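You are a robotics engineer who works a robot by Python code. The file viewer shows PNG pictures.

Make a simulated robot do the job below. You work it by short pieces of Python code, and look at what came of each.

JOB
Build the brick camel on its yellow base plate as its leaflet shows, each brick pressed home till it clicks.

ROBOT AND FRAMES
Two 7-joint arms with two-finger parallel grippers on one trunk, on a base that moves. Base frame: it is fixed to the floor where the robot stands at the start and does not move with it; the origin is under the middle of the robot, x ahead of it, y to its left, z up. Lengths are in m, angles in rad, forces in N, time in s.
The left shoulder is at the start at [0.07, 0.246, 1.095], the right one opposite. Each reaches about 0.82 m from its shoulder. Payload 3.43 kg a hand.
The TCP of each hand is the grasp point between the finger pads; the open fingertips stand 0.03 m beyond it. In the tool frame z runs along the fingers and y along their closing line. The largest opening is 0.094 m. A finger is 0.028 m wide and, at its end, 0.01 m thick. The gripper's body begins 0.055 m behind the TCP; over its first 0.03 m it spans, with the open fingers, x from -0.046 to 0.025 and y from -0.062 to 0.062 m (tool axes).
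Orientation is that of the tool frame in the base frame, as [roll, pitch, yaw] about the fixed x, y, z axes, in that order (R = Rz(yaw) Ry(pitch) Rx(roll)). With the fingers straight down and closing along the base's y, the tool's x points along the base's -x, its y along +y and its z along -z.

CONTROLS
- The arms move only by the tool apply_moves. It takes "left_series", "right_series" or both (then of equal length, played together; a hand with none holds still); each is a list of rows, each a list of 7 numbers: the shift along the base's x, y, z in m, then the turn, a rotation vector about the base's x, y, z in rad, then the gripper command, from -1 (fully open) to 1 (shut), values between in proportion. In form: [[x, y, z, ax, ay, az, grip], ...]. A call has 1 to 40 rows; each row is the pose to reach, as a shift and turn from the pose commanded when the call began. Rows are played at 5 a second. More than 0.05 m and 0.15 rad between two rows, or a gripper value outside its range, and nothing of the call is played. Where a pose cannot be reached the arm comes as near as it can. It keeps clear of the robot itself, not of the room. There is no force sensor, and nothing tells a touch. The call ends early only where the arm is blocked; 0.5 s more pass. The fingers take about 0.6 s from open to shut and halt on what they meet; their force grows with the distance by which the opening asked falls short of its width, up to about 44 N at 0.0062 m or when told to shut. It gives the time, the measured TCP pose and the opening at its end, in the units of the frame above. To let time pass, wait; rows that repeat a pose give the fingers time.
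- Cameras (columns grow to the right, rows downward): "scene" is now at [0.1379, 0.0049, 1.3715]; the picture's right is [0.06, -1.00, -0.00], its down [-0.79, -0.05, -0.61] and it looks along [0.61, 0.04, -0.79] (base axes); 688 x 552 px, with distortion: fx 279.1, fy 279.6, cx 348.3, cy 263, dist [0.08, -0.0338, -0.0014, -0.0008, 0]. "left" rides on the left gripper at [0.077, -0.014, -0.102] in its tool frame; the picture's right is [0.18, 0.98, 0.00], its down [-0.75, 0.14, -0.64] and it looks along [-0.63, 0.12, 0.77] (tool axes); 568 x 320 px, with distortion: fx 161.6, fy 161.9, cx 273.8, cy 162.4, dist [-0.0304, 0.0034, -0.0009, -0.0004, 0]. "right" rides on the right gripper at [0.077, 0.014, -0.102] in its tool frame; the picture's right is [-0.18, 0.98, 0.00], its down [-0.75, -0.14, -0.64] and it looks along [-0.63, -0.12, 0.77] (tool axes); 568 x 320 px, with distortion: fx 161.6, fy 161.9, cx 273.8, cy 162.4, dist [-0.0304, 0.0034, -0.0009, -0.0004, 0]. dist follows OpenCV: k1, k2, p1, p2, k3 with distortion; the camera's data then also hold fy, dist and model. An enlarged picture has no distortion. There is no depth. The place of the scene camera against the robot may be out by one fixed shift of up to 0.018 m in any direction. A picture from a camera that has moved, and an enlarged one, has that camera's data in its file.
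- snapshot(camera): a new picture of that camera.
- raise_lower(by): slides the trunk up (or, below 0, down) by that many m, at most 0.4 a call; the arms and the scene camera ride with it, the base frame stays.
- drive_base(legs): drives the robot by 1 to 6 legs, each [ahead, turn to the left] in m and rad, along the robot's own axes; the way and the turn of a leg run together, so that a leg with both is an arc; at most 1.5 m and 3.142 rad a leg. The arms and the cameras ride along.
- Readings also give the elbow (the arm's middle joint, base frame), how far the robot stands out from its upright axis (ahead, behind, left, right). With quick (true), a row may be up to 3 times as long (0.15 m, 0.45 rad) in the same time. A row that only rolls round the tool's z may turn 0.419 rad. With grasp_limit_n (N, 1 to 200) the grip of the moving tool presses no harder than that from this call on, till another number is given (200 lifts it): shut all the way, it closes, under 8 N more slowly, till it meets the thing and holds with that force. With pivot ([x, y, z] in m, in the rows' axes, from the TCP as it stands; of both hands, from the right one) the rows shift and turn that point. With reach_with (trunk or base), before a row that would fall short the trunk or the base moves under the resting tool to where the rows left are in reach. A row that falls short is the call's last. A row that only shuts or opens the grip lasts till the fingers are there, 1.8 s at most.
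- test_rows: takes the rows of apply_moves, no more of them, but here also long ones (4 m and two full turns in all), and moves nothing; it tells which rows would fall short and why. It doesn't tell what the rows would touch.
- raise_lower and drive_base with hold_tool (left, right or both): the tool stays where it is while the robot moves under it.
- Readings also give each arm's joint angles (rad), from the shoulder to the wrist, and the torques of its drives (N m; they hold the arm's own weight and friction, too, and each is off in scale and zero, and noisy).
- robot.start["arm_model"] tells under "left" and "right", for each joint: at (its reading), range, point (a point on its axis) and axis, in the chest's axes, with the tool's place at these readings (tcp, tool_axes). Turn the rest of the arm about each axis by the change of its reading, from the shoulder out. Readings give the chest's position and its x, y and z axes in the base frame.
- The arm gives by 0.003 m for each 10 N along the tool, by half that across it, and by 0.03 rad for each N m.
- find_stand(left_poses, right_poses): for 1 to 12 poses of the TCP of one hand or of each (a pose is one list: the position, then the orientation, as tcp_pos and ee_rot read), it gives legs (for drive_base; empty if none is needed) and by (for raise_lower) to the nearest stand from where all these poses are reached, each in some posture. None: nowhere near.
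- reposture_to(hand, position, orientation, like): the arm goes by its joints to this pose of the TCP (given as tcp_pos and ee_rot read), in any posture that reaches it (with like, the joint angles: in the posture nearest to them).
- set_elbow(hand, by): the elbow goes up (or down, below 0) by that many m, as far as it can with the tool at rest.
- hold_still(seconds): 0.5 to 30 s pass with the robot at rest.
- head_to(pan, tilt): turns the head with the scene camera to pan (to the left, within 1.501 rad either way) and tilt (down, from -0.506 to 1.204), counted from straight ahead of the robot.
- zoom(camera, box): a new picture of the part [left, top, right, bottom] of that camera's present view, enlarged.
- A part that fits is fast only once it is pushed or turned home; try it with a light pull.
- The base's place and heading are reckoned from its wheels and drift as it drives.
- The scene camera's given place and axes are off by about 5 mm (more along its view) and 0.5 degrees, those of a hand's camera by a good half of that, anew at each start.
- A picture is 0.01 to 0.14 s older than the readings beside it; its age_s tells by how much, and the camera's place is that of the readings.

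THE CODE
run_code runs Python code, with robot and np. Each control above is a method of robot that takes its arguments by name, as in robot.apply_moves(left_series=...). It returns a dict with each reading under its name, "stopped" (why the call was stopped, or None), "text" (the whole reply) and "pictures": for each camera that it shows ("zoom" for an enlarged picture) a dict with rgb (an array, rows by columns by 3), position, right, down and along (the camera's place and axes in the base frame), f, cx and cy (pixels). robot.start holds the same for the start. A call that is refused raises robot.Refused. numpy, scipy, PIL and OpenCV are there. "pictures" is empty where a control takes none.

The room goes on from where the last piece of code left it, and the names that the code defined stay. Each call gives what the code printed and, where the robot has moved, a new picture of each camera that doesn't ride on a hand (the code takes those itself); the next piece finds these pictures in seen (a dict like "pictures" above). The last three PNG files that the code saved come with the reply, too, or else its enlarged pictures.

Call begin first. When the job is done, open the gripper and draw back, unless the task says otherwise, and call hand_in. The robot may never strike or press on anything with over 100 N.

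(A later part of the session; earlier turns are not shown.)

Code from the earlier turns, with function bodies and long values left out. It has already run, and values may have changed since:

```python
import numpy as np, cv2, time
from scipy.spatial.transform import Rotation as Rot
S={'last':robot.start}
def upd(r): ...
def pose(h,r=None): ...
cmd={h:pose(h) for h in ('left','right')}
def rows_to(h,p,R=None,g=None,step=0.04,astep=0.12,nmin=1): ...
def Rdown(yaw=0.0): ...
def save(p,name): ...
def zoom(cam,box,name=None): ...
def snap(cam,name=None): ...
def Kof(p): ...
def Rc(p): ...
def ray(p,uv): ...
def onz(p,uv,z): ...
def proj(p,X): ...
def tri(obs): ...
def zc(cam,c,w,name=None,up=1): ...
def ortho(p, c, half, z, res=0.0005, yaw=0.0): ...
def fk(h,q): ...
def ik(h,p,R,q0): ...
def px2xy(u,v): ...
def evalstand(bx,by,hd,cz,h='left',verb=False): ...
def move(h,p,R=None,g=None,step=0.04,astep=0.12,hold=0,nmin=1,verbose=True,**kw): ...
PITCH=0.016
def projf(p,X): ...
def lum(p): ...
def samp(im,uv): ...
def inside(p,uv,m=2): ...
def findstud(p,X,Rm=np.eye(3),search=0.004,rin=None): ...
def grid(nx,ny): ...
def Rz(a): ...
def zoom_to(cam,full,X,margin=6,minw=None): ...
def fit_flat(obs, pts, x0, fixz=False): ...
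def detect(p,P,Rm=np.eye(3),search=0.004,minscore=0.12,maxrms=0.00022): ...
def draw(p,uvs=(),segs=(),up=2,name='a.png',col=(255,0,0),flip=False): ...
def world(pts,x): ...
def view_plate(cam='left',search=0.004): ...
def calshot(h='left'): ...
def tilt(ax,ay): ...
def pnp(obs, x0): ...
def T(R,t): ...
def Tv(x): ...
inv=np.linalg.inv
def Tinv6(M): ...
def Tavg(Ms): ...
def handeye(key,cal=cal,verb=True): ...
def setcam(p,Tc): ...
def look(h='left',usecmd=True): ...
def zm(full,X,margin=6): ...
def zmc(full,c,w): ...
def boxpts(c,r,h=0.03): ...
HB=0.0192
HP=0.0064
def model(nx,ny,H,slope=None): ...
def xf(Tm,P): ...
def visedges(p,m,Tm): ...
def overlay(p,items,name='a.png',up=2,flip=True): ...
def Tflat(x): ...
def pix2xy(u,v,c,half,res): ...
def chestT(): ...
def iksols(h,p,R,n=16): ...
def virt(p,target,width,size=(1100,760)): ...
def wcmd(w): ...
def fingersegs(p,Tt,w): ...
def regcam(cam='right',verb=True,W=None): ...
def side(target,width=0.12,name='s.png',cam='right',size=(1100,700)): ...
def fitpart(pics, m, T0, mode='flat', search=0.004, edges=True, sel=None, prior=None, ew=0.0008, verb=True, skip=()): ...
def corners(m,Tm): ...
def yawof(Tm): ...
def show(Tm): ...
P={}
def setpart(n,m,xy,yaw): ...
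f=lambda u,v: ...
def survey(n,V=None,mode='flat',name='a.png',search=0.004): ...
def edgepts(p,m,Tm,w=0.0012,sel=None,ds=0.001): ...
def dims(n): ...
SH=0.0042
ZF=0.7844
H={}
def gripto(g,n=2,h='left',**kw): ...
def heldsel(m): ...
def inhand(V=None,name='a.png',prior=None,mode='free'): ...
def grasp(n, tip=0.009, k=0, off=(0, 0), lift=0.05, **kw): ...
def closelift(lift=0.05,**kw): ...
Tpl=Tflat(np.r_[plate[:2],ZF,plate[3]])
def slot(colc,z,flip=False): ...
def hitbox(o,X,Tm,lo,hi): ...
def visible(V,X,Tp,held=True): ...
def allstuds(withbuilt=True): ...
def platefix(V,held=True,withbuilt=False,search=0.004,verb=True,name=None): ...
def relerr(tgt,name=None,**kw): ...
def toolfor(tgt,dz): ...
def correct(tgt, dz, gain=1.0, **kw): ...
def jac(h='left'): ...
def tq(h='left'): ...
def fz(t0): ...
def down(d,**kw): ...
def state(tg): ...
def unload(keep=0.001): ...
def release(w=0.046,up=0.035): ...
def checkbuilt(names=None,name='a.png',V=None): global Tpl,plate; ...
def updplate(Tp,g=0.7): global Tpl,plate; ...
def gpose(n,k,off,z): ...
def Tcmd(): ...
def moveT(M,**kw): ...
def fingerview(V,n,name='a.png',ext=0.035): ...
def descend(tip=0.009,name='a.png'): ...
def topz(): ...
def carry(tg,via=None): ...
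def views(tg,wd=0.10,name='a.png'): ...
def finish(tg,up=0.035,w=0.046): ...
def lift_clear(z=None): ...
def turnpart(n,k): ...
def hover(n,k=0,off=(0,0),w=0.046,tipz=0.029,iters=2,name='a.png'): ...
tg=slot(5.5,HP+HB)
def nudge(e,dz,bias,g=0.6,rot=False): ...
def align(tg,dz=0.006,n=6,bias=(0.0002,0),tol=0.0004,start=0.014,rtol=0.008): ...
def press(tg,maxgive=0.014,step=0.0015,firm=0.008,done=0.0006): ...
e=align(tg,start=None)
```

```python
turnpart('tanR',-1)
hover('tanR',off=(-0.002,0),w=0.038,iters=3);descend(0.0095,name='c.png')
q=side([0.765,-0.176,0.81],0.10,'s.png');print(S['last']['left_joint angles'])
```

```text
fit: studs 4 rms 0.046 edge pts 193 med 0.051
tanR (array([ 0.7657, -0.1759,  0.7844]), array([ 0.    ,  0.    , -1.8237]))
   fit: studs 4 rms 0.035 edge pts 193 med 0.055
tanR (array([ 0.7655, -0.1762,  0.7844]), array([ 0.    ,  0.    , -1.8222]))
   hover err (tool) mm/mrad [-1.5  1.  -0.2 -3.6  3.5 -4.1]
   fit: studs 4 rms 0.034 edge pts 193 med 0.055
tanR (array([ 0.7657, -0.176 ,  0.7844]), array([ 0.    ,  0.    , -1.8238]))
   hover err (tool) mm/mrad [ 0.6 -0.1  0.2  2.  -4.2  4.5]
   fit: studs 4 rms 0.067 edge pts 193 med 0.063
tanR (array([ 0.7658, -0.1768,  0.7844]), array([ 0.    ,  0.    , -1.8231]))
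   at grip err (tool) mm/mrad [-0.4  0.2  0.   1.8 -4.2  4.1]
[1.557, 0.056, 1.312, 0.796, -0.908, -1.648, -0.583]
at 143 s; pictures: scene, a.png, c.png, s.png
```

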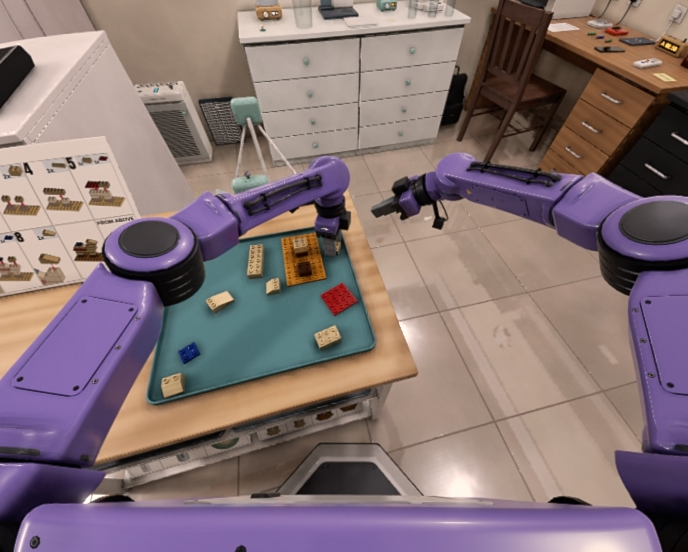

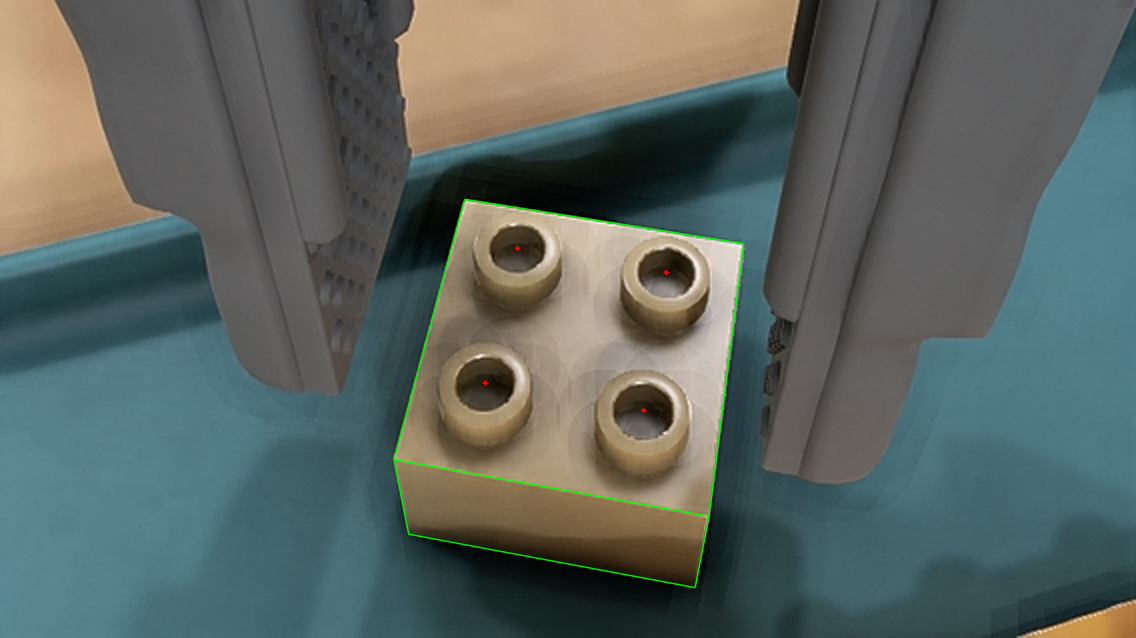

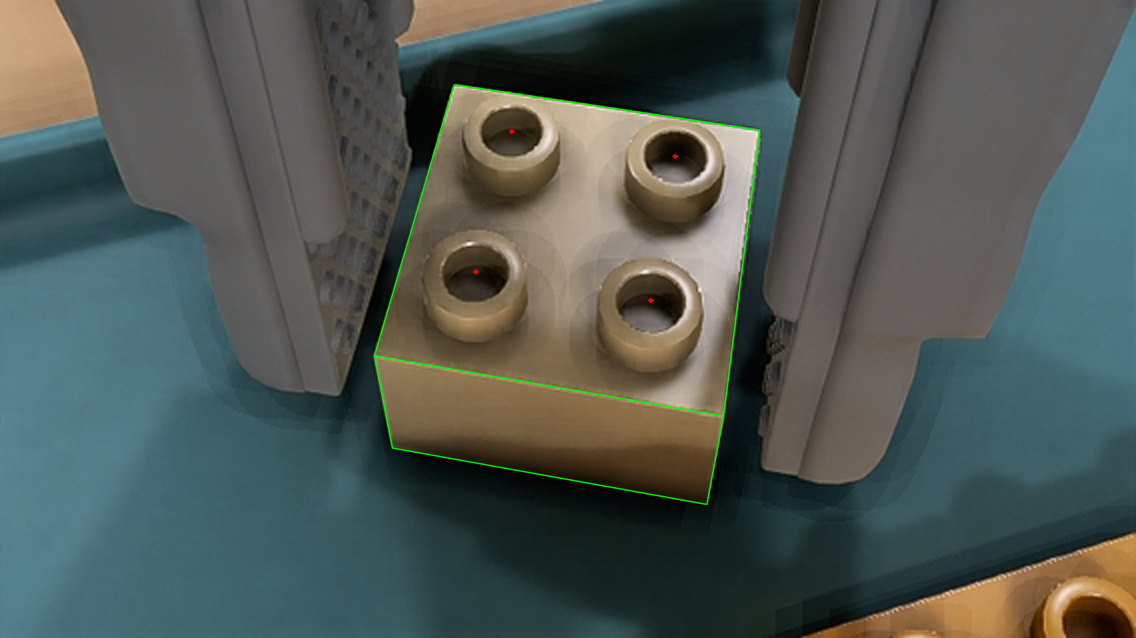

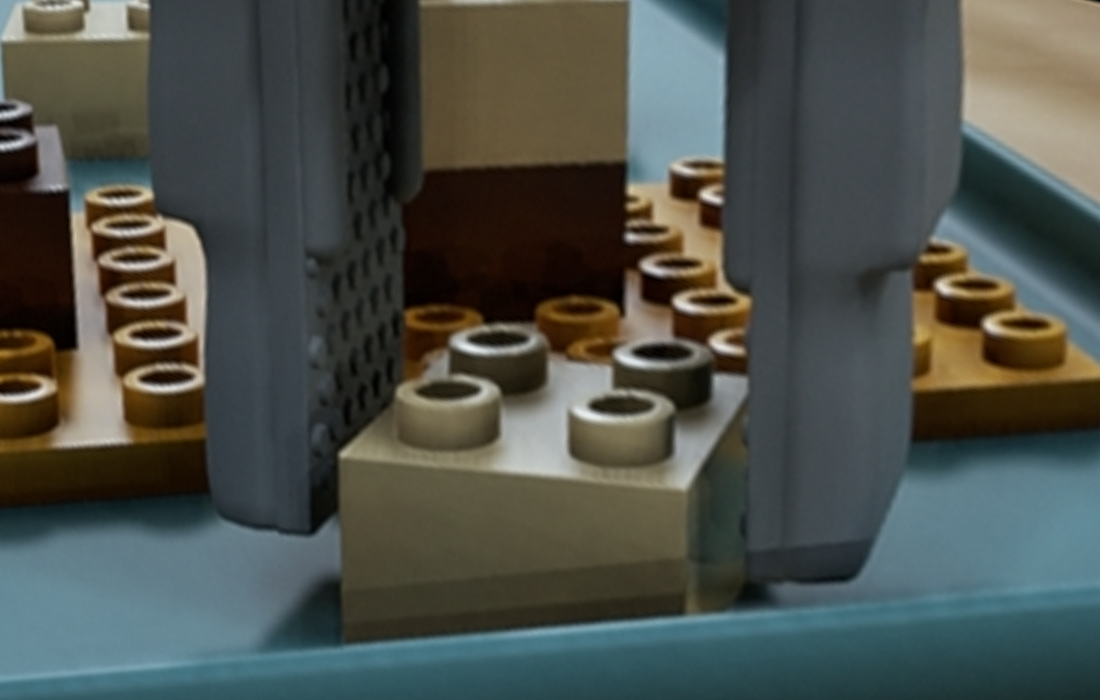

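```python
closelift();tg=slot(1.5,HP+HB);carry(tg);e=align(tg);views(tg,name='b.png')
if np.abs(e[:2]).max()<0.0007 and press(tg): finish(tg)
q=side(xf(Tpl,[-0.016,0,0.03]),0.15,'s.png')
```

```text
left at [ 0.7655 -0.173   0.8222] w 0.0302 err mm [-1.1  2.4 -1.9] mrad [3. 0. 2.] q [ 1.56  0.06  1.31  0.8  -0.91 -1.65 -0.58]  
   fit: studs 4 rms 0.056 edge pts 92 med 0.019
   in hand (mm, ahead/left/up of TCP) [  2.39   0.19 -39.28] rot mrad [-0.2 -6.4 -6. ]
left at [ 0.767  -0.1752  0.8751] w 0.0302 err mm [0.4 0.2 1. ] mrad [3. 2. 4.] q [ 1.64  0.07  1.35  0.82 -0.83 -1.76 -0.52]  
   fit: studs 4 rms 0.063 edge pts 92 med 0.022
   in hand (mm, ahead/left/up of TCP) [  2.34   0.13 -39.3 ] rot mrad [-3.9 -5.5 -7.5]
left at [ 0.6892 -0.1055  0.897 ] w 0.0302 err mm [-0.3  0.4 -0.7] mrad [-3. -2. -1.] q [ 2.05  0.38  0.93  1.49 -0.65 -1.42  1.52]  
cmdz 0.8633 | slot mm [-0.47  0.53 15.01] mrad [-6. -7. -5.] | hand [  2.2  -0.  -38.9] [-10. -12. -10.] | give [-0.5  0.6  0.6] | F [0. 0. 0.] | pl [ 0.3 -0.6 -0.7]
cmdz 0.8543 | slot mm [-0.31  0.64  5.69] mrad [-8. -2. -4.] | hand [  2.1  -0.1 -38.7] [-11. -12.  -9.] | give [-0.7  1.1  0.1] | F [ 1.6 -1.7 -1.1] | pl [-0.7 -0.2 -0.7]
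cmdz 0.8546 | slot mm [-0.4  -0.47  6.03] mrad [-10.  -3.  -5.] | hand [  2.2  -0.1 -39. ] [-15. -11. -11.] | give [-1.   0.3  0.4] | F [ 1.  -0.9  0.3] | pl [-0.8  0.3 -0.4]
cmdz 0.8546 | slot mm [-0.17  0.01  5.47] mrad [ 3. -9.  4.] | hand [  2.2  -0.1 -38.8] [-10. -12.  -9.] | give [-1.3  0.3 -0.3] | F [ 0.9 -0.3  1.1] | pl [ 0.1 -0.3  0.6]
cmdz 0.8551 | slot mm [-0.23  0.13  6.4 ] mrad [ 5.  1. -3.] | hand [  2.1  -0.1 -38.7] [-10. -12.  -9.] | give [-1.3  0.3  0. ] | F [ 2.8 -2.4 -1.2] | pl [-0.  -0.2 -1.6]
cmdz 0.8547 | slot mm [-0.12 -0.03  6.19] mrad [ 2.  3. -4.] | hand [  2.2  -0.1 -39. ] [-11. -11.  -8.] | give [-1.4  0.2  0.5] | F [ 1.8 -1.8 -0.6] | pl [ 0.  -0.1 -0.2]
cmdz 0.8532 | slot mm [-0.16 -0.13  5.61] mrad [ 4. -3. -5.] | hand [  2.1  -0.1 -38.7] [-11. -12. -10.] | give [-1.5  0.   1.1] | F [ 1.  -0.3 -1.1] | pl [-0.5  0.2 -0.8]
cmdz 0.8517 | slot mm [ 0.45 -0.27  3.24] mrad [ 1.  1. -3.] | hand [  2.2  -0.1 -39. ] [-12. -12.  -9.] | give [-0.9  0.1  0.5] | F [ 1.  -0.1 -1.1] | pl [-0.4  0.9 -2.6]
cmdz 0.8502 | slot mm [ 0.42 -0.24  3.14] mrad [ 2.  6. -2.] | hand [  2.1  -0.1 -38.7] [-10. -12.  -9.] | give [-0.6  0.2  1.6] | F [ 1.9 -1.  -3.2] | pl [-0.4  0.9 -2.9]
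cmdz 0.8487 | slot mm [ 0.46 -0.28  2.59] mrad [ 4.  2. -1.] | hand [  2.2  -0.1 -39. ] [-10. -11.  -8.] | give [-0.8 -0.   2.9] | F [ 1.6 -0.7 -6.6] | pl [-0.2 -0.2 -2.2]
cmdz 0.8472 | slot mm [ 0.37 -0.35  2.66] mrad [ 3. -2. -3.] | hand [  2.1  -0.1 -38.7] [-12. -12. -10.] | give [-0.9 -0.   4.2] | F [ 1.5 -0.8 -8.5] | pl [-0.2 -0.3 -1.7]
cmdz 0.8457 | slot mm [ 0.49 -0.27  1.  ] mrad [ 0. -2. -3.] | hand [  2.2  -0.1 -39. ] [-12. -12.  -8.] | give [-0.9  0.1  4.3] | F [ 1.5 -0.9 -8.9] | pl [ 0.4 -0.1 -0.5]
cmdz 0.8442 | slot mm [ 0.46 -0.33 -0.28] mrad [ 2. -4. -3.] | hand [  2.2  -0.1 -38.7] [-12. -13.  -9.] | give [-1.   0.   4.3] | F [-1.7  1.4 -6.4] | pl [-0.4 -0.6 -2.1]
cmdz 0.8405 | slot mm [ 0.54 -0.28 -0.56] mrad [ 0. -3. -1.] | hand [  2.3  -0.1 -39. ] [-11. -12.  -8.] | give [-1.   0.1  8. ] | F [  0.9  -0.9 -15.1] | pl [-0.4 -0.1 -1. ]
seated
cmdz 0.8475 | slot mm [ 0.47 -0.36 -0.35] mrad [-2. -6. -4.] | hand [  2.2  -0.1 -38.8] [-13. -13. -10.] | give [-1.   0.1  1. ] | F [-2.7  1.  -0.3] | pl [-0.3 -0.3 -0.3]
   plate: studs 19 of 19 med 0.026 outl 0 off mm/mrad [ 0.4 -0.8 -0.6 -1.8  4.2  0.4]
   fit: studs 4 rms 0.020 edge pts 193 med 0.043
tanR vs slot mm [ 0.12 -0.09  0.1 ] mrad [ 6. -7.  2.]
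at 161 s; pictures: scene, b.png, a.png, s.png
```

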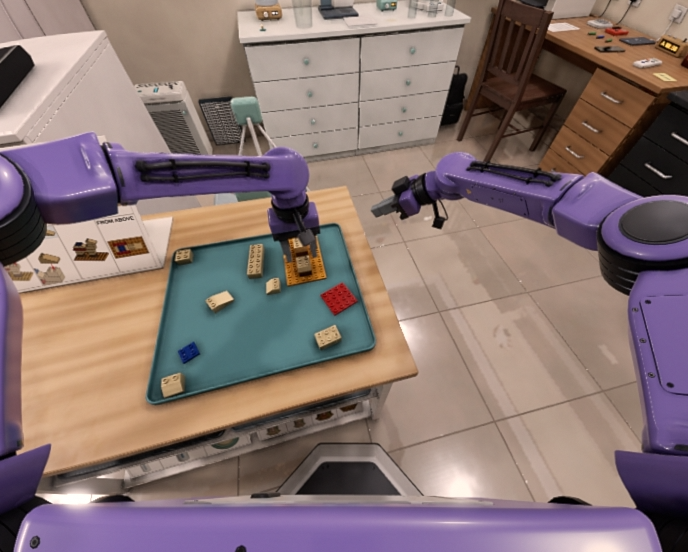

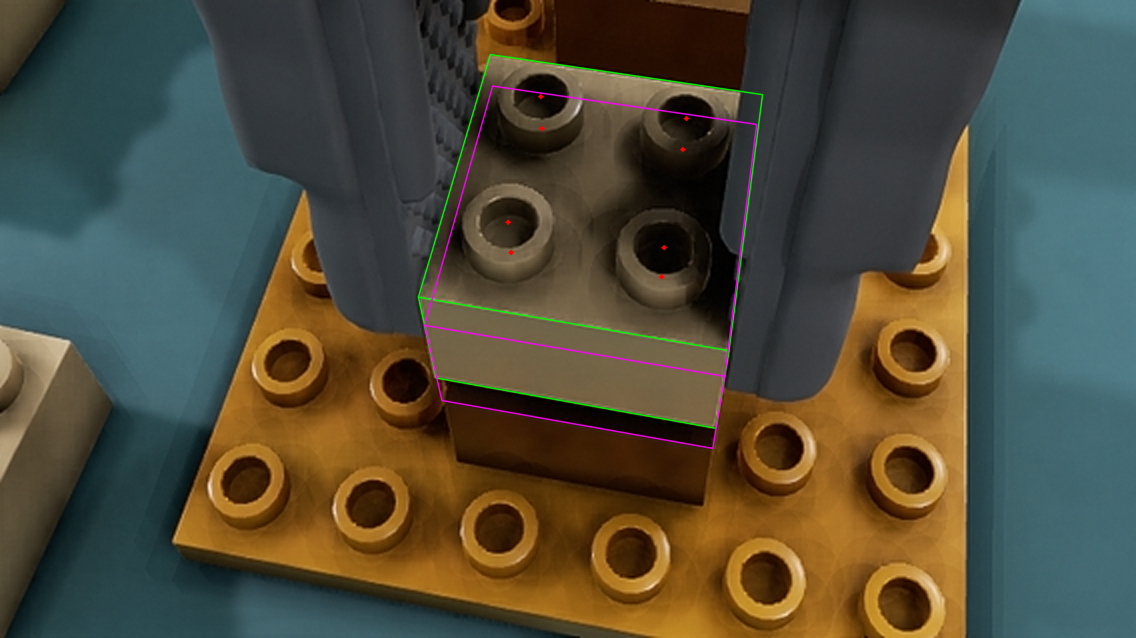

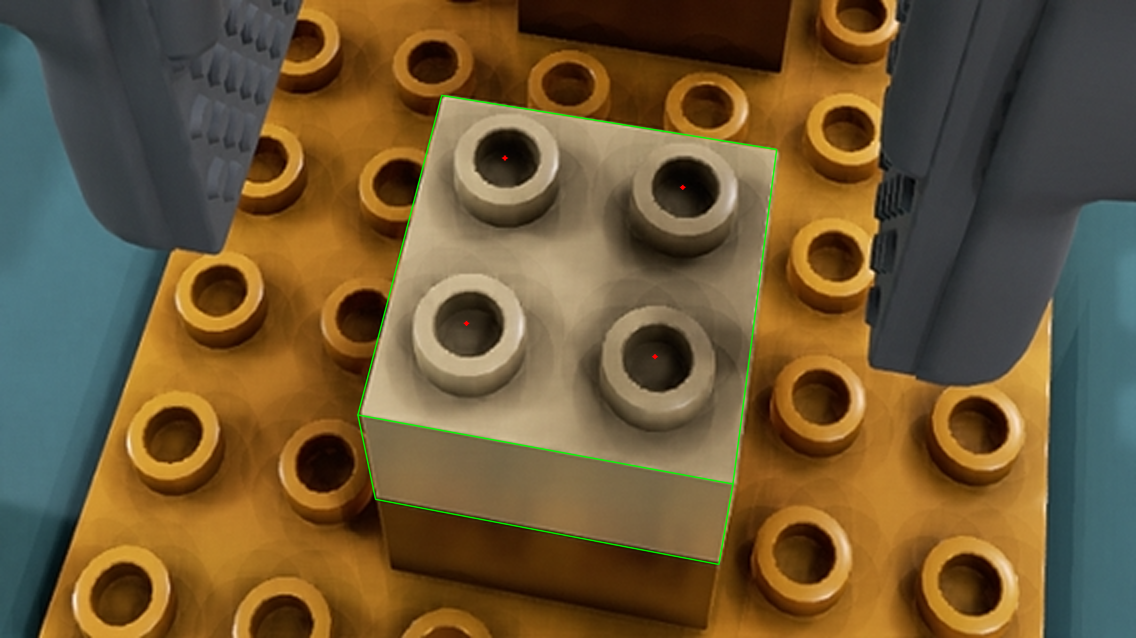

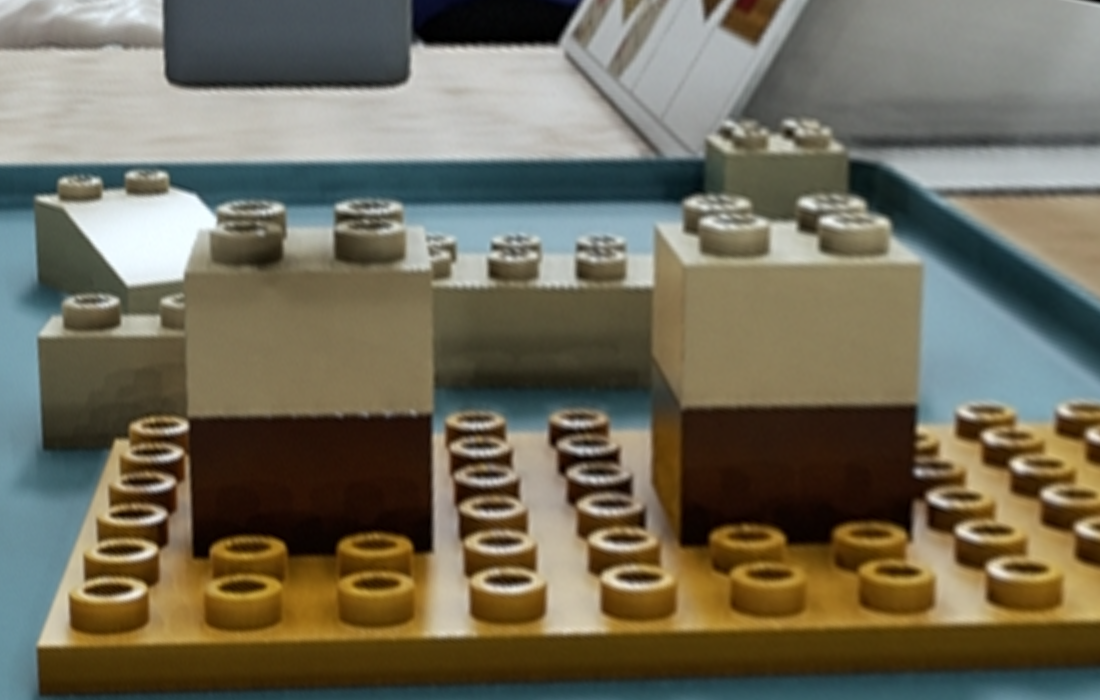

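```python
hover('b26',w=0.044);descend(0.009,name='c.png');closelift()
tg=slot(3.5,HP+2*HB);carry(tg);e=align(tg,rtol=0.005);views(tg,0.14)
```

```text
fit: studs 12 rms 0.066 edge pts 321 med 0.057
b26 (array([0.7236, 0.0219, 0.7844]), array([0.    , 0.    , 0.1225]))
   fit: studs 12 rms 0.074 edge pts 321 med 0.047
b26 (array([0.7237, 0.0216, 0.7844]), array([0.    , 0.    , 0.1228]))
   hover err (tool) mm/mrad [-0.2 -0.8 -0.1 -0.6  2.9 -1.3]
   fit: studs 12 rms 0.054 edge pts 321 med 0.082
b26 (array([0.7236, 0.0214, 0.7844]), array([0.    , 0.    , 0.1223]))
   hover err (tool) mm/mrad [-0.8 -0.   0.3 -0.4  2.2 -1.2]
   fit: studs 12 rms 0.049 edge pts 321 med 0.055
b26 (array([0.7234, 0.022 , 0.7844]), array([0.    , 0.    , 0.1218]))
   at grip err (tool) mm/mrad [-1.3  0.1 -0.1 -0.7  2.7 -0.6]
left at [0.7214 0.0217 0.8232] w 0.0304 err mm [-2.5  0.4 -0.3] mrad [-0. -5. -3.] q [ 1.9   0.6   0.87  1.41 -0.81 -1.34  1.14]  
   fit: studs 12 rms 0.055 edge pts 93 med 0.077
   in hand (mm, ahead/left/up of TCP) [  1.35   0.04 -38.41] rot mrad [-2.7 -4.3  0.9]
left at [0.7227 0.0222 0.8736] w 0.0304 err mm [-1.2  0.9  0.1] mrad [-0. -5. -3.] q [ 1.99  0.62  0.89  1.43 -0.73 -1.45  1.17]  
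   fit: studs 12 rms 0.068 edge pts 93 med 0.035
   in hand (mm, ahead/left/up of TCP) [  1.25   0.04 -38.27] rot mrad [-2.5 -2.4  0.5]
left at [ 0.7222 -0.0978  0.8956] w 0.0304 err mm [ 0.2  1.1 -1.1] mrad [ 3. -2. -0.] q [ 1.98  0.34  0.95  1.33 -0.62 -1.48  1.44]  
cmdz 0.8815 | slot mm [-0.17  0.61 14.14] mrad [ 1. -5.  1.] | hand [  1.2   0.  -38.3] [-3. -2.  1.] | give [-0.5  0.5  0.2] | F [0. 0. 0.] | pl [-0.6  0.6 -1.5]
cmdz 0.8733 | slot mm [0.35 0.76 6.05] mrad [ 2. -2.  1.] | hand [  1.2   0.  -38.2] [-3. -2.  1.] | give [-0.4  1.   0.1] | F [ 1.3 -1.6 -0.5] | pl [-0.9  0.9 -0.4]
cmdz 0.8733 | slot mm [ 0.03 -0.37  6.42] mrad [ 1. -4.  1.] | hand [  1.2   0.  -38.3] [-3. -2.  1.] | give [-0.5  0.3  0.6] | F [ 0.4 -0.6  0.4] | pl [-0.1  0.4 -0.6]
at 173 s; pictures: scene, b.png, s.png, a.png
```

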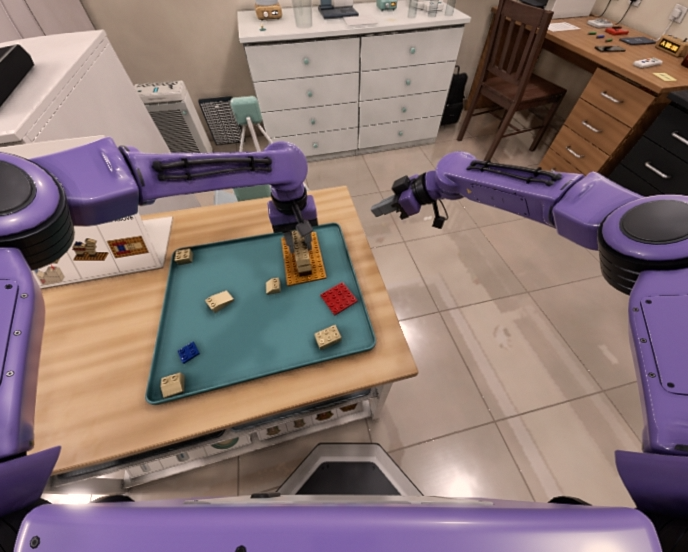

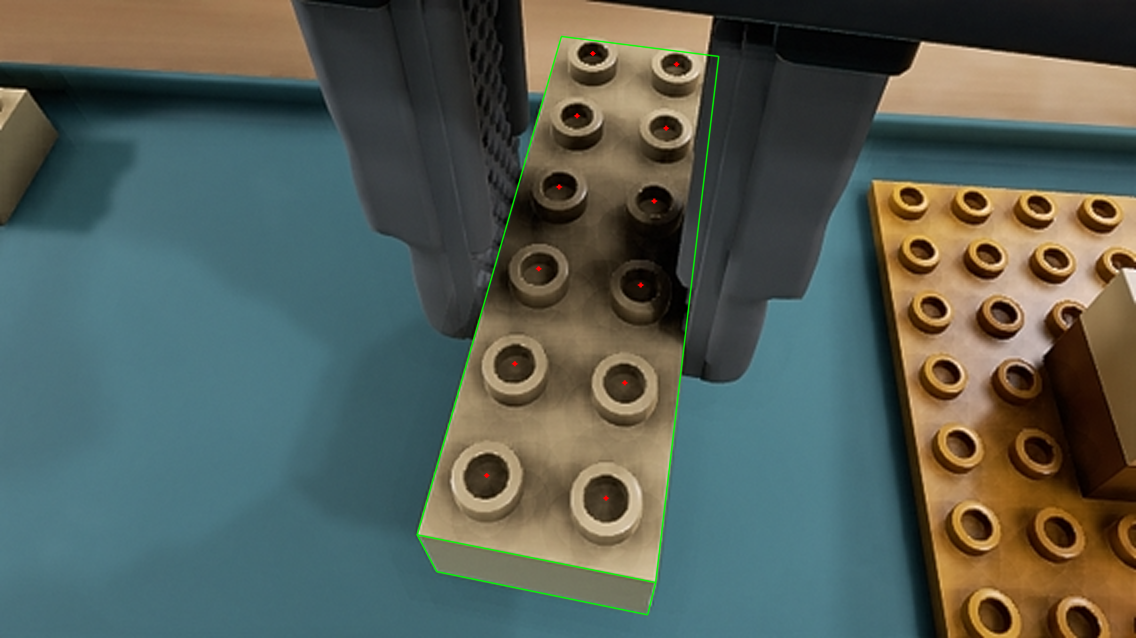

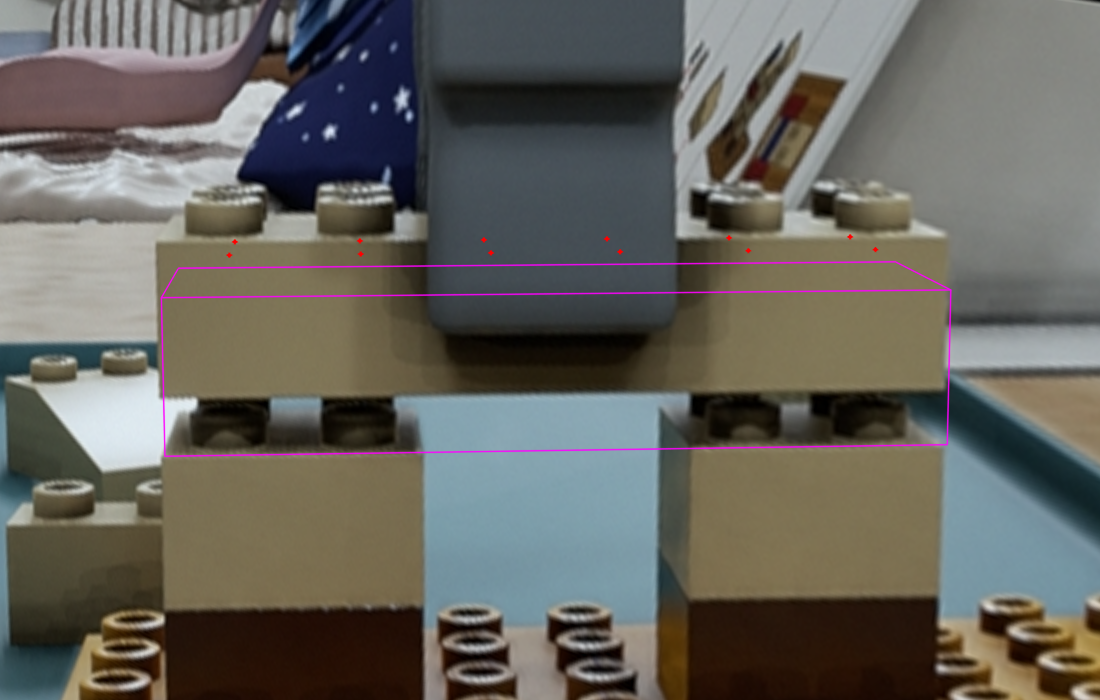

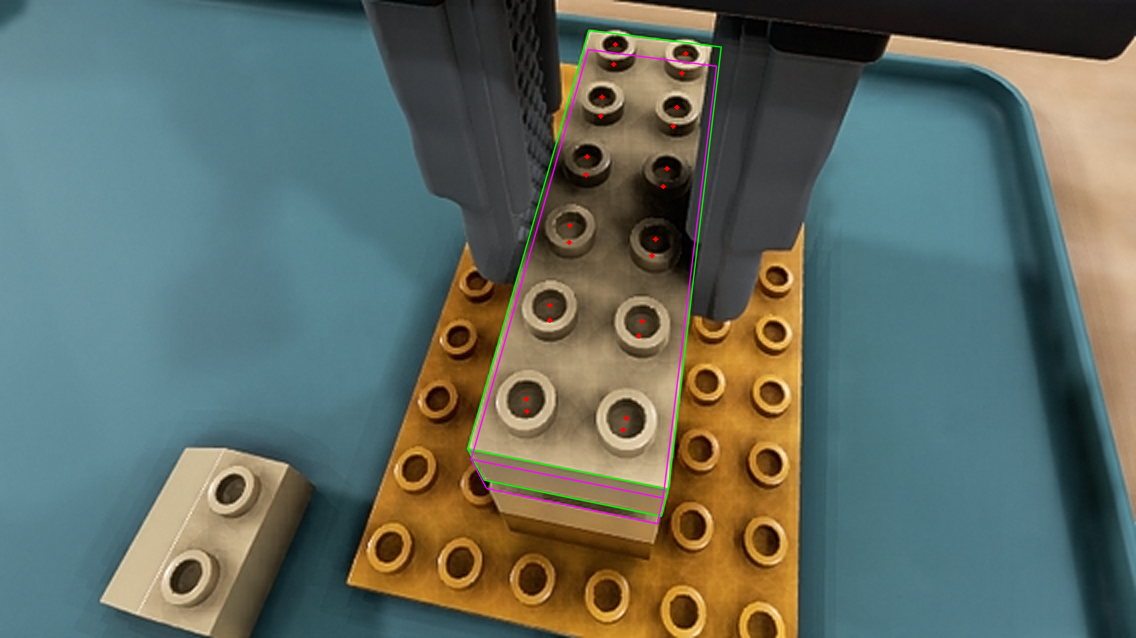

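```python
ok=press(tg,maxgive=0.016,firm=0.012)
q=side(xf(Tpl,[-0.016,0,0.04]),0.13,'s.png')
```

```text
cmdz 0.8718 | slot mm [-0.49  0.13  4.81] mrad [ 2. -1.  1.] | hand [  1.2   0.  -38.2] [-2. -1.  0.] | give [-1.   0.6  0.4] | F [ 2.9 -0.8 -1.9] | pl [-0.  -0.  -0.9]
cmdz 0.8703 | slot mm [ 0.14 -0.21  3.46] mrad [ 1. -3.  2.] | hand [  1.2   0.  -38.3] [-3. -1.  1.] | give [-0.4  0.5  0.6] | F [ 1.7 -0.8 -2.3] | pl [-1.1  0.5 -1.9]
cmdz 0.8688 | slot mm [ 0.32 -0.13  3.12] mrad [-1. -2.  1.] | hand [  1.2   0.  -38.2] [-2. -2.  0.] | give [-0.2  0.6  1.8] | F [-4.9  2.3 -1.4] | pl [-0.1  0.5 -1. ]
cmdz 0.8673 | slot mm [ 0.12 -0.29  3.1 ] mrad [ 3. -6.  2.] | hand [  1.2   0.  -38.3] [-3. -2.  0.] | give [-0.5  0.3  3.3] | F [ 0.9 -1.1 -6.7] | pl [-0.3  0.5 -2.1]
cmdz 0.8658 | slot mm [ 0.33 -0.23  2.95] mrad [ 3. -2.  2.] | hand [  1.3   0.1 -38.3] [-2. -2.  0.] | give [-0.2  0.4  4.6] | F [  1.2  -1.5 -10.8] | pl [-0.8  0.8 -1.8]
cmdz 0.8643 | slot mm [ 0.32 -0.18  2.72] mrad [-2. -2.  1.] | hand [  1.2   0.  -38.3] [-4. -2.  0.] | give [-0.2  0.6  5.9] | F [  1.7  -2.  -13.1] | pl [-0.9  0.9 -1. ]
cmdz 0.8628 | slot mm [ 0.36 -0.14  2.71] mrad [-1. -2.  1.] | hand [  1.3   0.1 -38.3] [-2. -2.  0.] | give [-0.2  0.6  7.4] | F [  0.5  -1.3 -13.8] | pl [-0.9  0.9 -1. ]
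cmdz 0.8613 | slot mm [ 0.34 -0.22  2.41] mrad [ 0. -4.  1.] | hand [  1.2   0.  -38.3] [-3. -2.  0.] | give [-0.3  0.5  8.6] | F [  0.4  -3.1 -18.3] | pl [-1.9  0.9 -0.8]
cmdz 0.8598 | slot mm [ 0.37 -0.19  2.34] mrad [ 1. -6.  1.] | hand [  1.3   0.1 -38.3] [-2. -2.  0.] | give [-0.3  0.5 10. ] | F [ -2.7  -0.2 -17.4] | pl [-2.   0.8 -0.7]
cmdz 0.8583 | slot mm [ 0.23 -0.23  0.04] mrad [ -2. -10.   1.] | hand [  1.2   0.  -38.3] [-3. -2.  0.] | give [-0.6  0.5  9.2] | F [ -0.3  -1.8 -17.2] | pl [-0.5  0.1  0.2]
cmdz 0.8555 | slot mm [ 0.14 -0.26  0.17] mrad [  2. -13.   2.] | hand [  1.2   0.1 -38.2] [-2. -2.  0.] | give [-0.8  0.3 12.1] | F [  1.1  -3.  -23.2] | pl [-0.5 -0.  -0.3]
seated
at 179 s; pictures: scene, s.png
```

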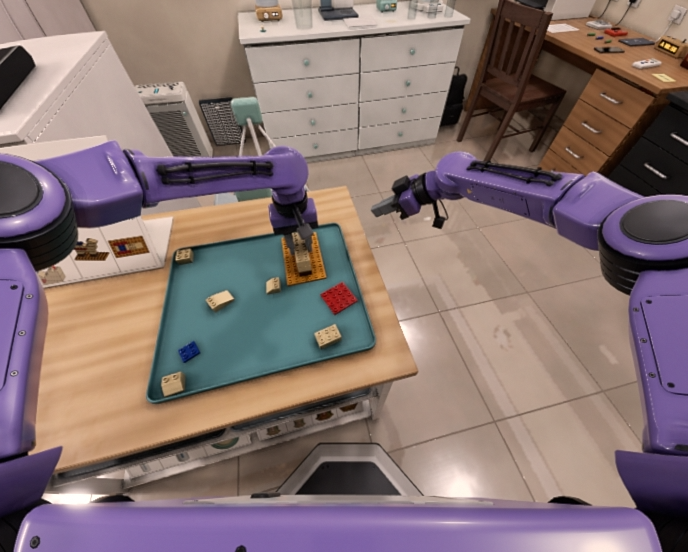

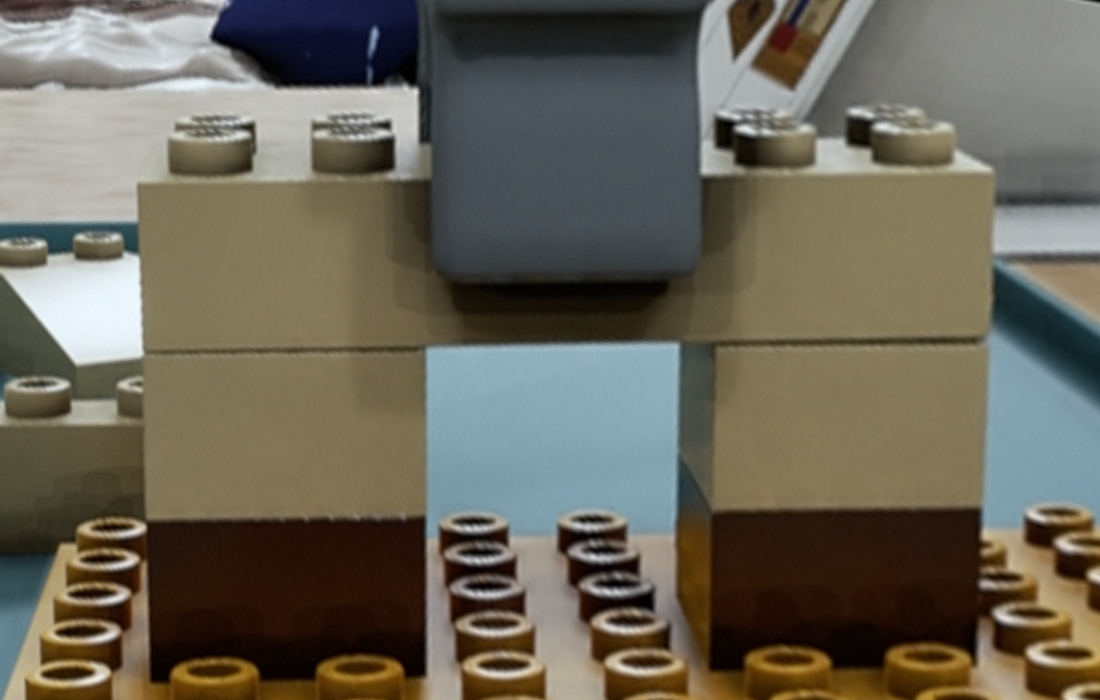

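```python
def seams(pts,wd=0.05,name='s.png',size=(560,420)):
    ims=[side(xf(Tpl,p),wd,None,size=size)['rgb'] for p in pts];save(np.hstack(ims),name)
seams([[-0.048,-0.016,HP+2*HB],[0.016,-0.016,HP+2*HB]],name='a.png')
down(0.002);e=state(tg);down(0.0015);e=state(tg)
seams([[-0.048,-0.016,HP+2*HB],[0.016,-0.016,HP+2*HB]],name='b.png')
```

```text
cmdz 0.8535 | slot mm [-0.02 -0.27  0.12] mrad [  2. -11.   2.] | hand [  1.2   0.  -38.2] [-3. -1.  0.] | give [-0.8  0.3 14. ] | F [  0.8  -3.1 -27.2] | pl [-1.   0.1 -1.8]
cmdz 0.8520 | slot mm [ 0.02 -0.27  0.01] mrad [  3. -12.   2.] | hand [  1.3   0.  -38.2] [-3. -2.  0.] | give [-0.8  0.2 15.4] | F [ -0.   -3.1 -28.5] | pl [-1.   0.1 -2. ]
at 180 s; pictures: scene, a.png, b.png
```

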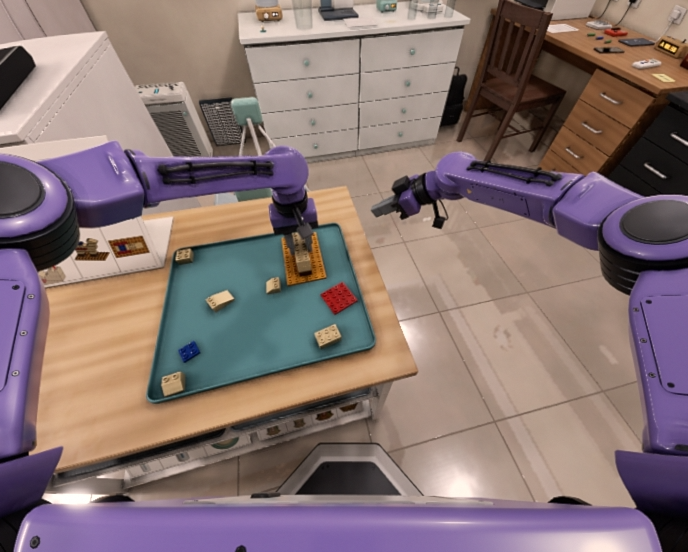

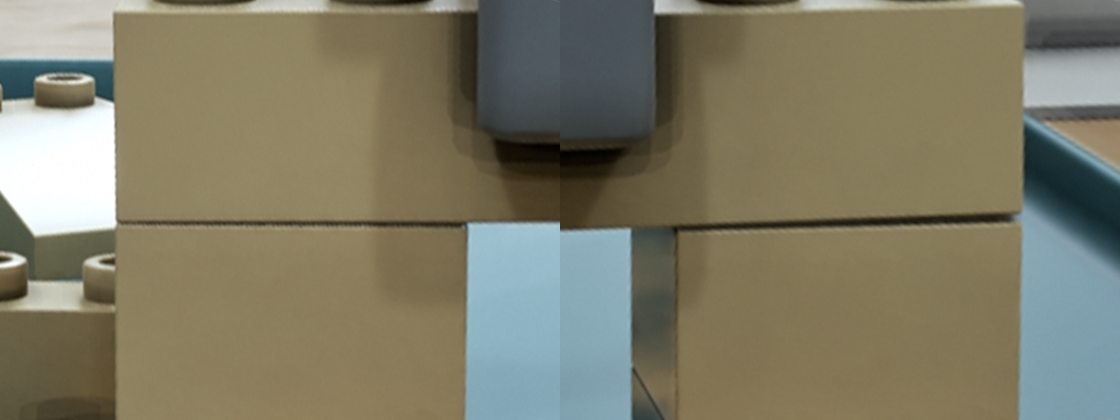

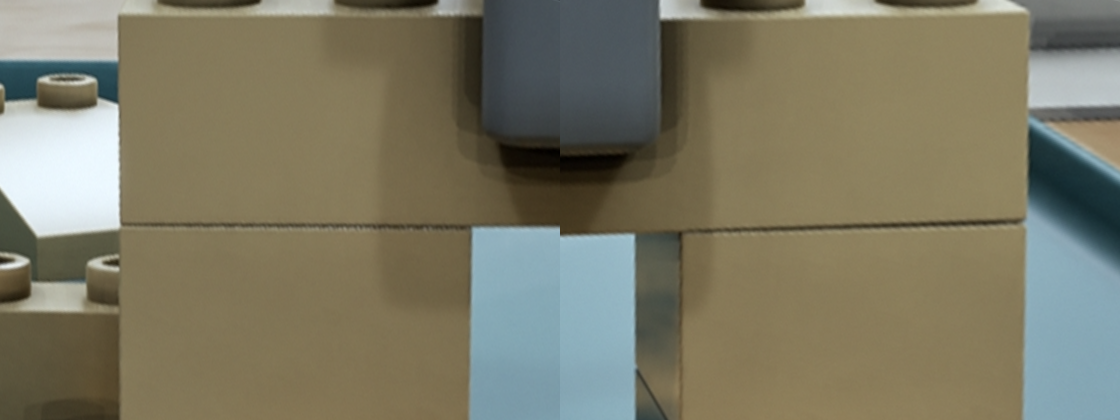

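```python
finish(tg)
seams([[-0.048,-0.016,HP+2*HB],[0.016,-0.016,HP+2*HB]],name='b.png')
```

```text
cmdz 0.8664 | slot mm [ 0.01 -0.33 -0.07] mrad [  4. -10.   2.] | hand [  1.2   0.  -38.3] [-4. -2.  0.] | give [-0.7  0.1  0.9] | F [-4.6  1.8 -0.4] | pl [-1.2 -0.1 -2.6]
   plate: studs 25 of 25 med 0.018 outl 0 off mm/mrad [-1.3 -0.1  0.  -0.2  3.5 -2.2]
   fit: studs 12 rms 0.036 edge pts 298 med 0.052
b26 vs slot mm [-0.09 -0.25  0.  ] mrad [ 2. -1.  2.]
at 183 s; pictures: scene, a.png, b.png
```

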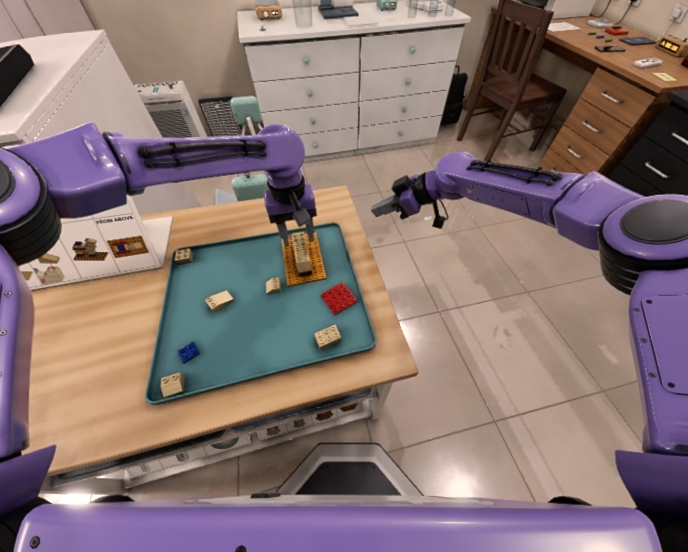

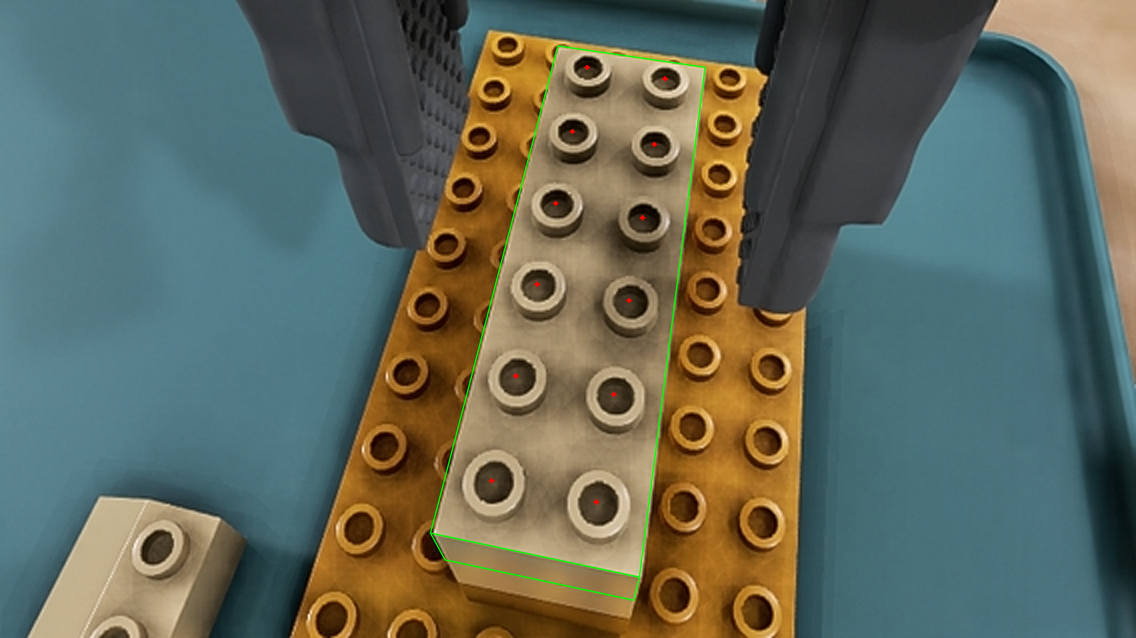

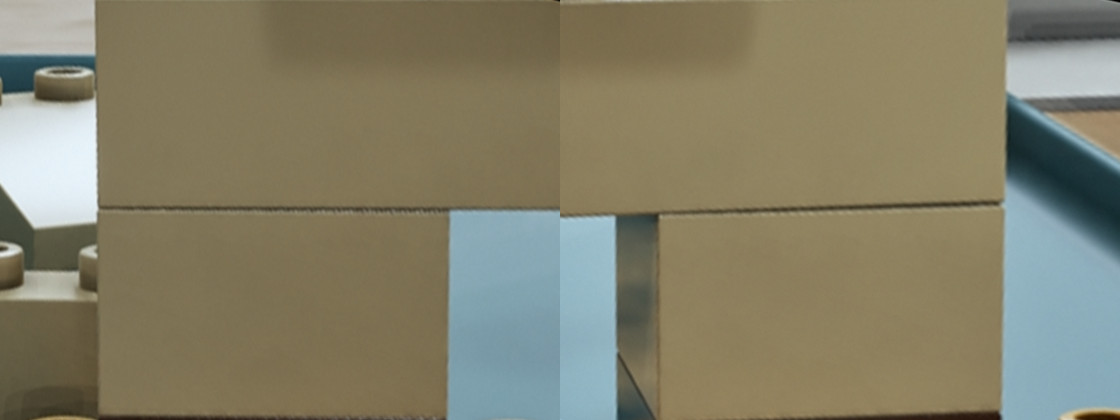

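```python
def toolgive():
    V=look(usecmd=False);Tp=platefix(V,held=False,verb=False);Tt=Tpl@inv(Tp)@V['Tt']
    return Tt,(Tt[:3,3]-cmd['left'][0])*1000
def thumb(colc,ztop,over=0.012,w=0.005,name=None,seampts=None):
    # ztop: top of the studs in the plate frame
    c=xf(Tpl,[(colc-4.5)*PITCH,0,ztop]);R=Rdown(yawof(Tpl))
    zs=max(cmd['left'][0][2],topz()+0.045)
    move('left',np.r_[cmd['left'][0][:2],zs],verbose=False)
    move('left',np.r_[c[:2],zs],R,g=wcmd(w),hold=2,verbose=False)
    move('left',c+[0,0,0.034],step=0.01,verbose=False);t0=tq()
    Tt,gv=toolgive();print('  above: give',np.round(gv,1))
    p=cmd['left'][0]-np.r_[gv[:2]/1000*0.7,0]
    for d in np.arange(0.004+0.003,0.004+over+1e-6,0.003):
        move('left',p-[0,0,d],step=0.002,verbose=False);Tt,gv=toolgive()
        print('  tip over stud top mm %.2f'%((Tt[2,3]-0.03-c[2])*1000),'give',np.round(gv,1),'F',fz(t0))
    if name: seams(seampts,name=name)
    move('left',p,step=0.004,verbose=False);move('left',p+[0,0,0.015],verbose=False)
thumb(5.5,HP+3*HB+SH);thumb(1.5,HP+3*HB+SH)
move('left',np.r_[xf(Tpl,[-0.016,0,0])[:2],0.925],g=wcmd(0.06),hold=1,verbose=False)
V,Tp=checkbuilt(['b26']);updplate(Tp)
seams([[-0.048,-0.016,HP+2*HB],[0.016,-0.016,HP+2*HB]],name='b.png')
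```

```text
above: give [-1.1  0.4  0.9]
  tip over stud top mm -0.08 give [-0.5  0.9  2.9] F [ 3.9 -2.8 -6.3]
  tip over stud top mm -0.06 give [-0.6  0.7  5.9] F [  5.6  -3.5 -11.2]
  tip over stud top mm -0.13 give [-0.6  0.6  8.9] F [  1.1  -2.3 -14.9]
  tip over stud top mm -0.26 give [-0.5  0.8 11.7] F [  2.4  -3.3 -20.9]
  above: give [-0.2  0.   0.4]
  tip over stud top mm -0.39 give [-0.2 -0.2  2.6] F [-2.7  2.9 -2.7]
  tip over stud top mm -0.40 give [-0.3 -0.2  5.6] F [  1.5   0.  -10.5]
  tip over stud top mm -0.66 give [ 0.1 -0.1  8.3] F [  2.3  -0.4 -18.4]
  tip over stud top mm -0.45 give [-0.2 -0.2 11.5] F [  1.9  -2.4 -22.1]
   plate: studs 34 of 34 med 0.018 outl 0 off mm/mrad [-2.1  0.8 -0.7  1.1  2.9 -1.2]
   fit: studs 12 rms 0.027 edge pts 295 med 0.058
b26 vs slot mm [-0.   -0.18 -0.21] mrad [-4.  1.  1.]
at 199 s; pictures: scene, a.png, b.png
```

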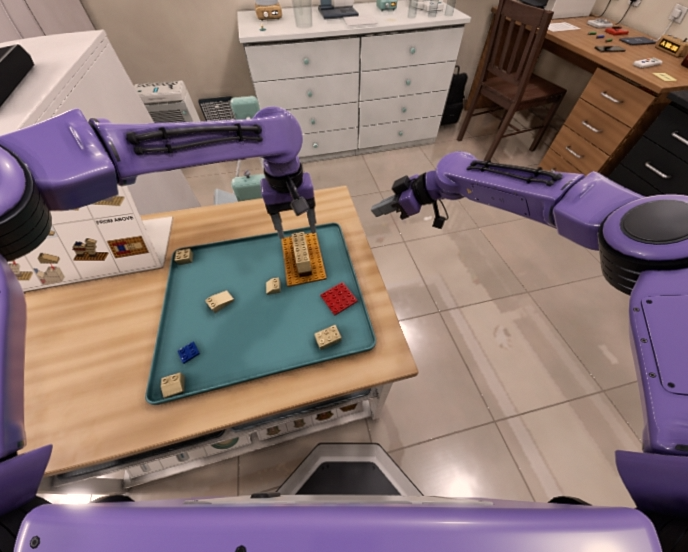

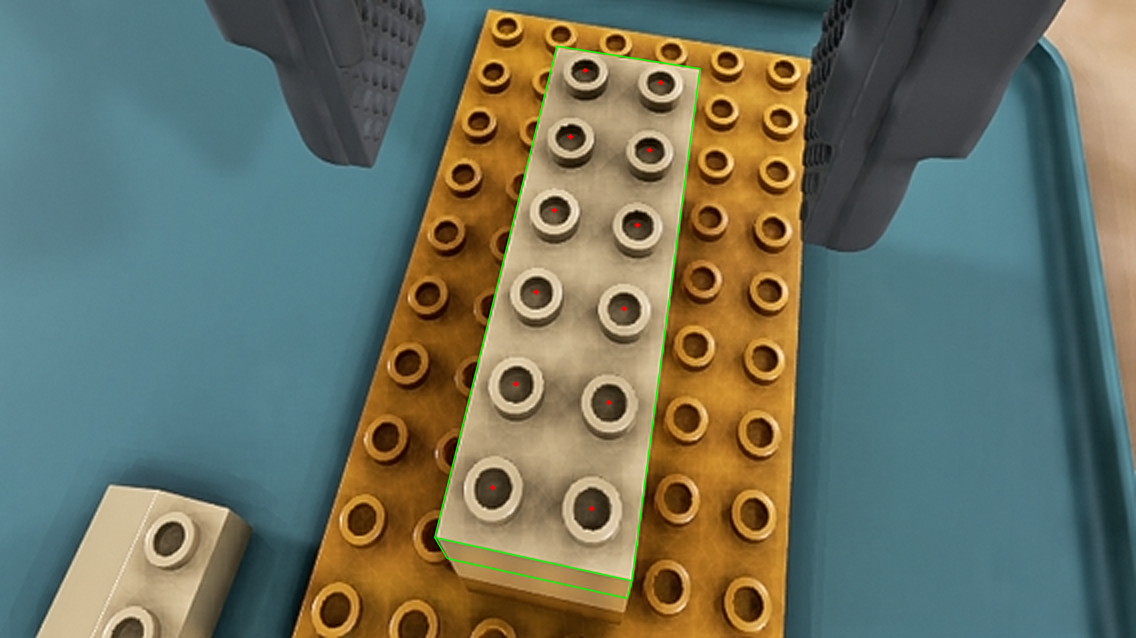

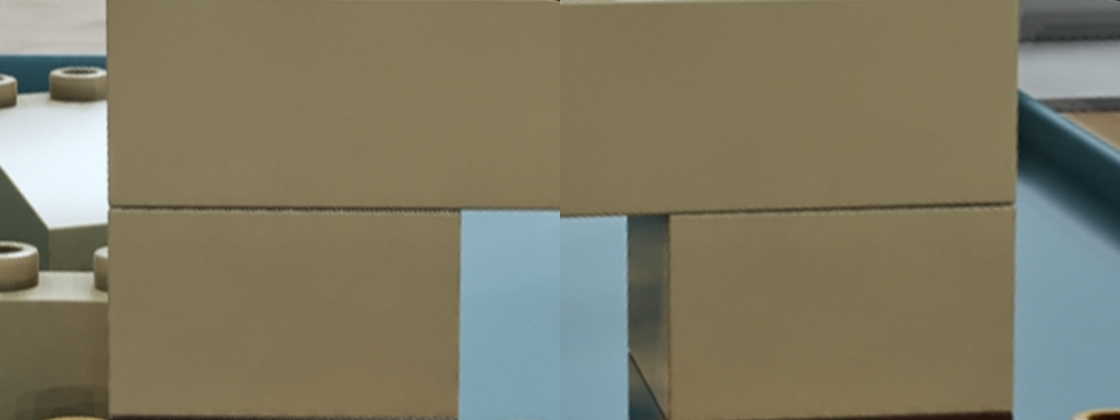

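```python
move('left',[0.555,-0.15,0.94],Rdown(0.226),g=-1)
V=look();z=zm(V,boxpts((0.57,-0.17),0.095),2)
save(ortho(z,(0.57,-0.17),(0.095,0.085),0.80,0.0002),'a.png')
```

```text
left at [ 0.5551 -0.1479  0.9395] w 0.094 err mm [ 0.1  2.1 -0.5] mrad [-1. -5. -1.] q [ 2.32  0.42  0.96  1.98 -0.62 -1.34  1.83]
at 201 s; pictures: scene, a.png
```

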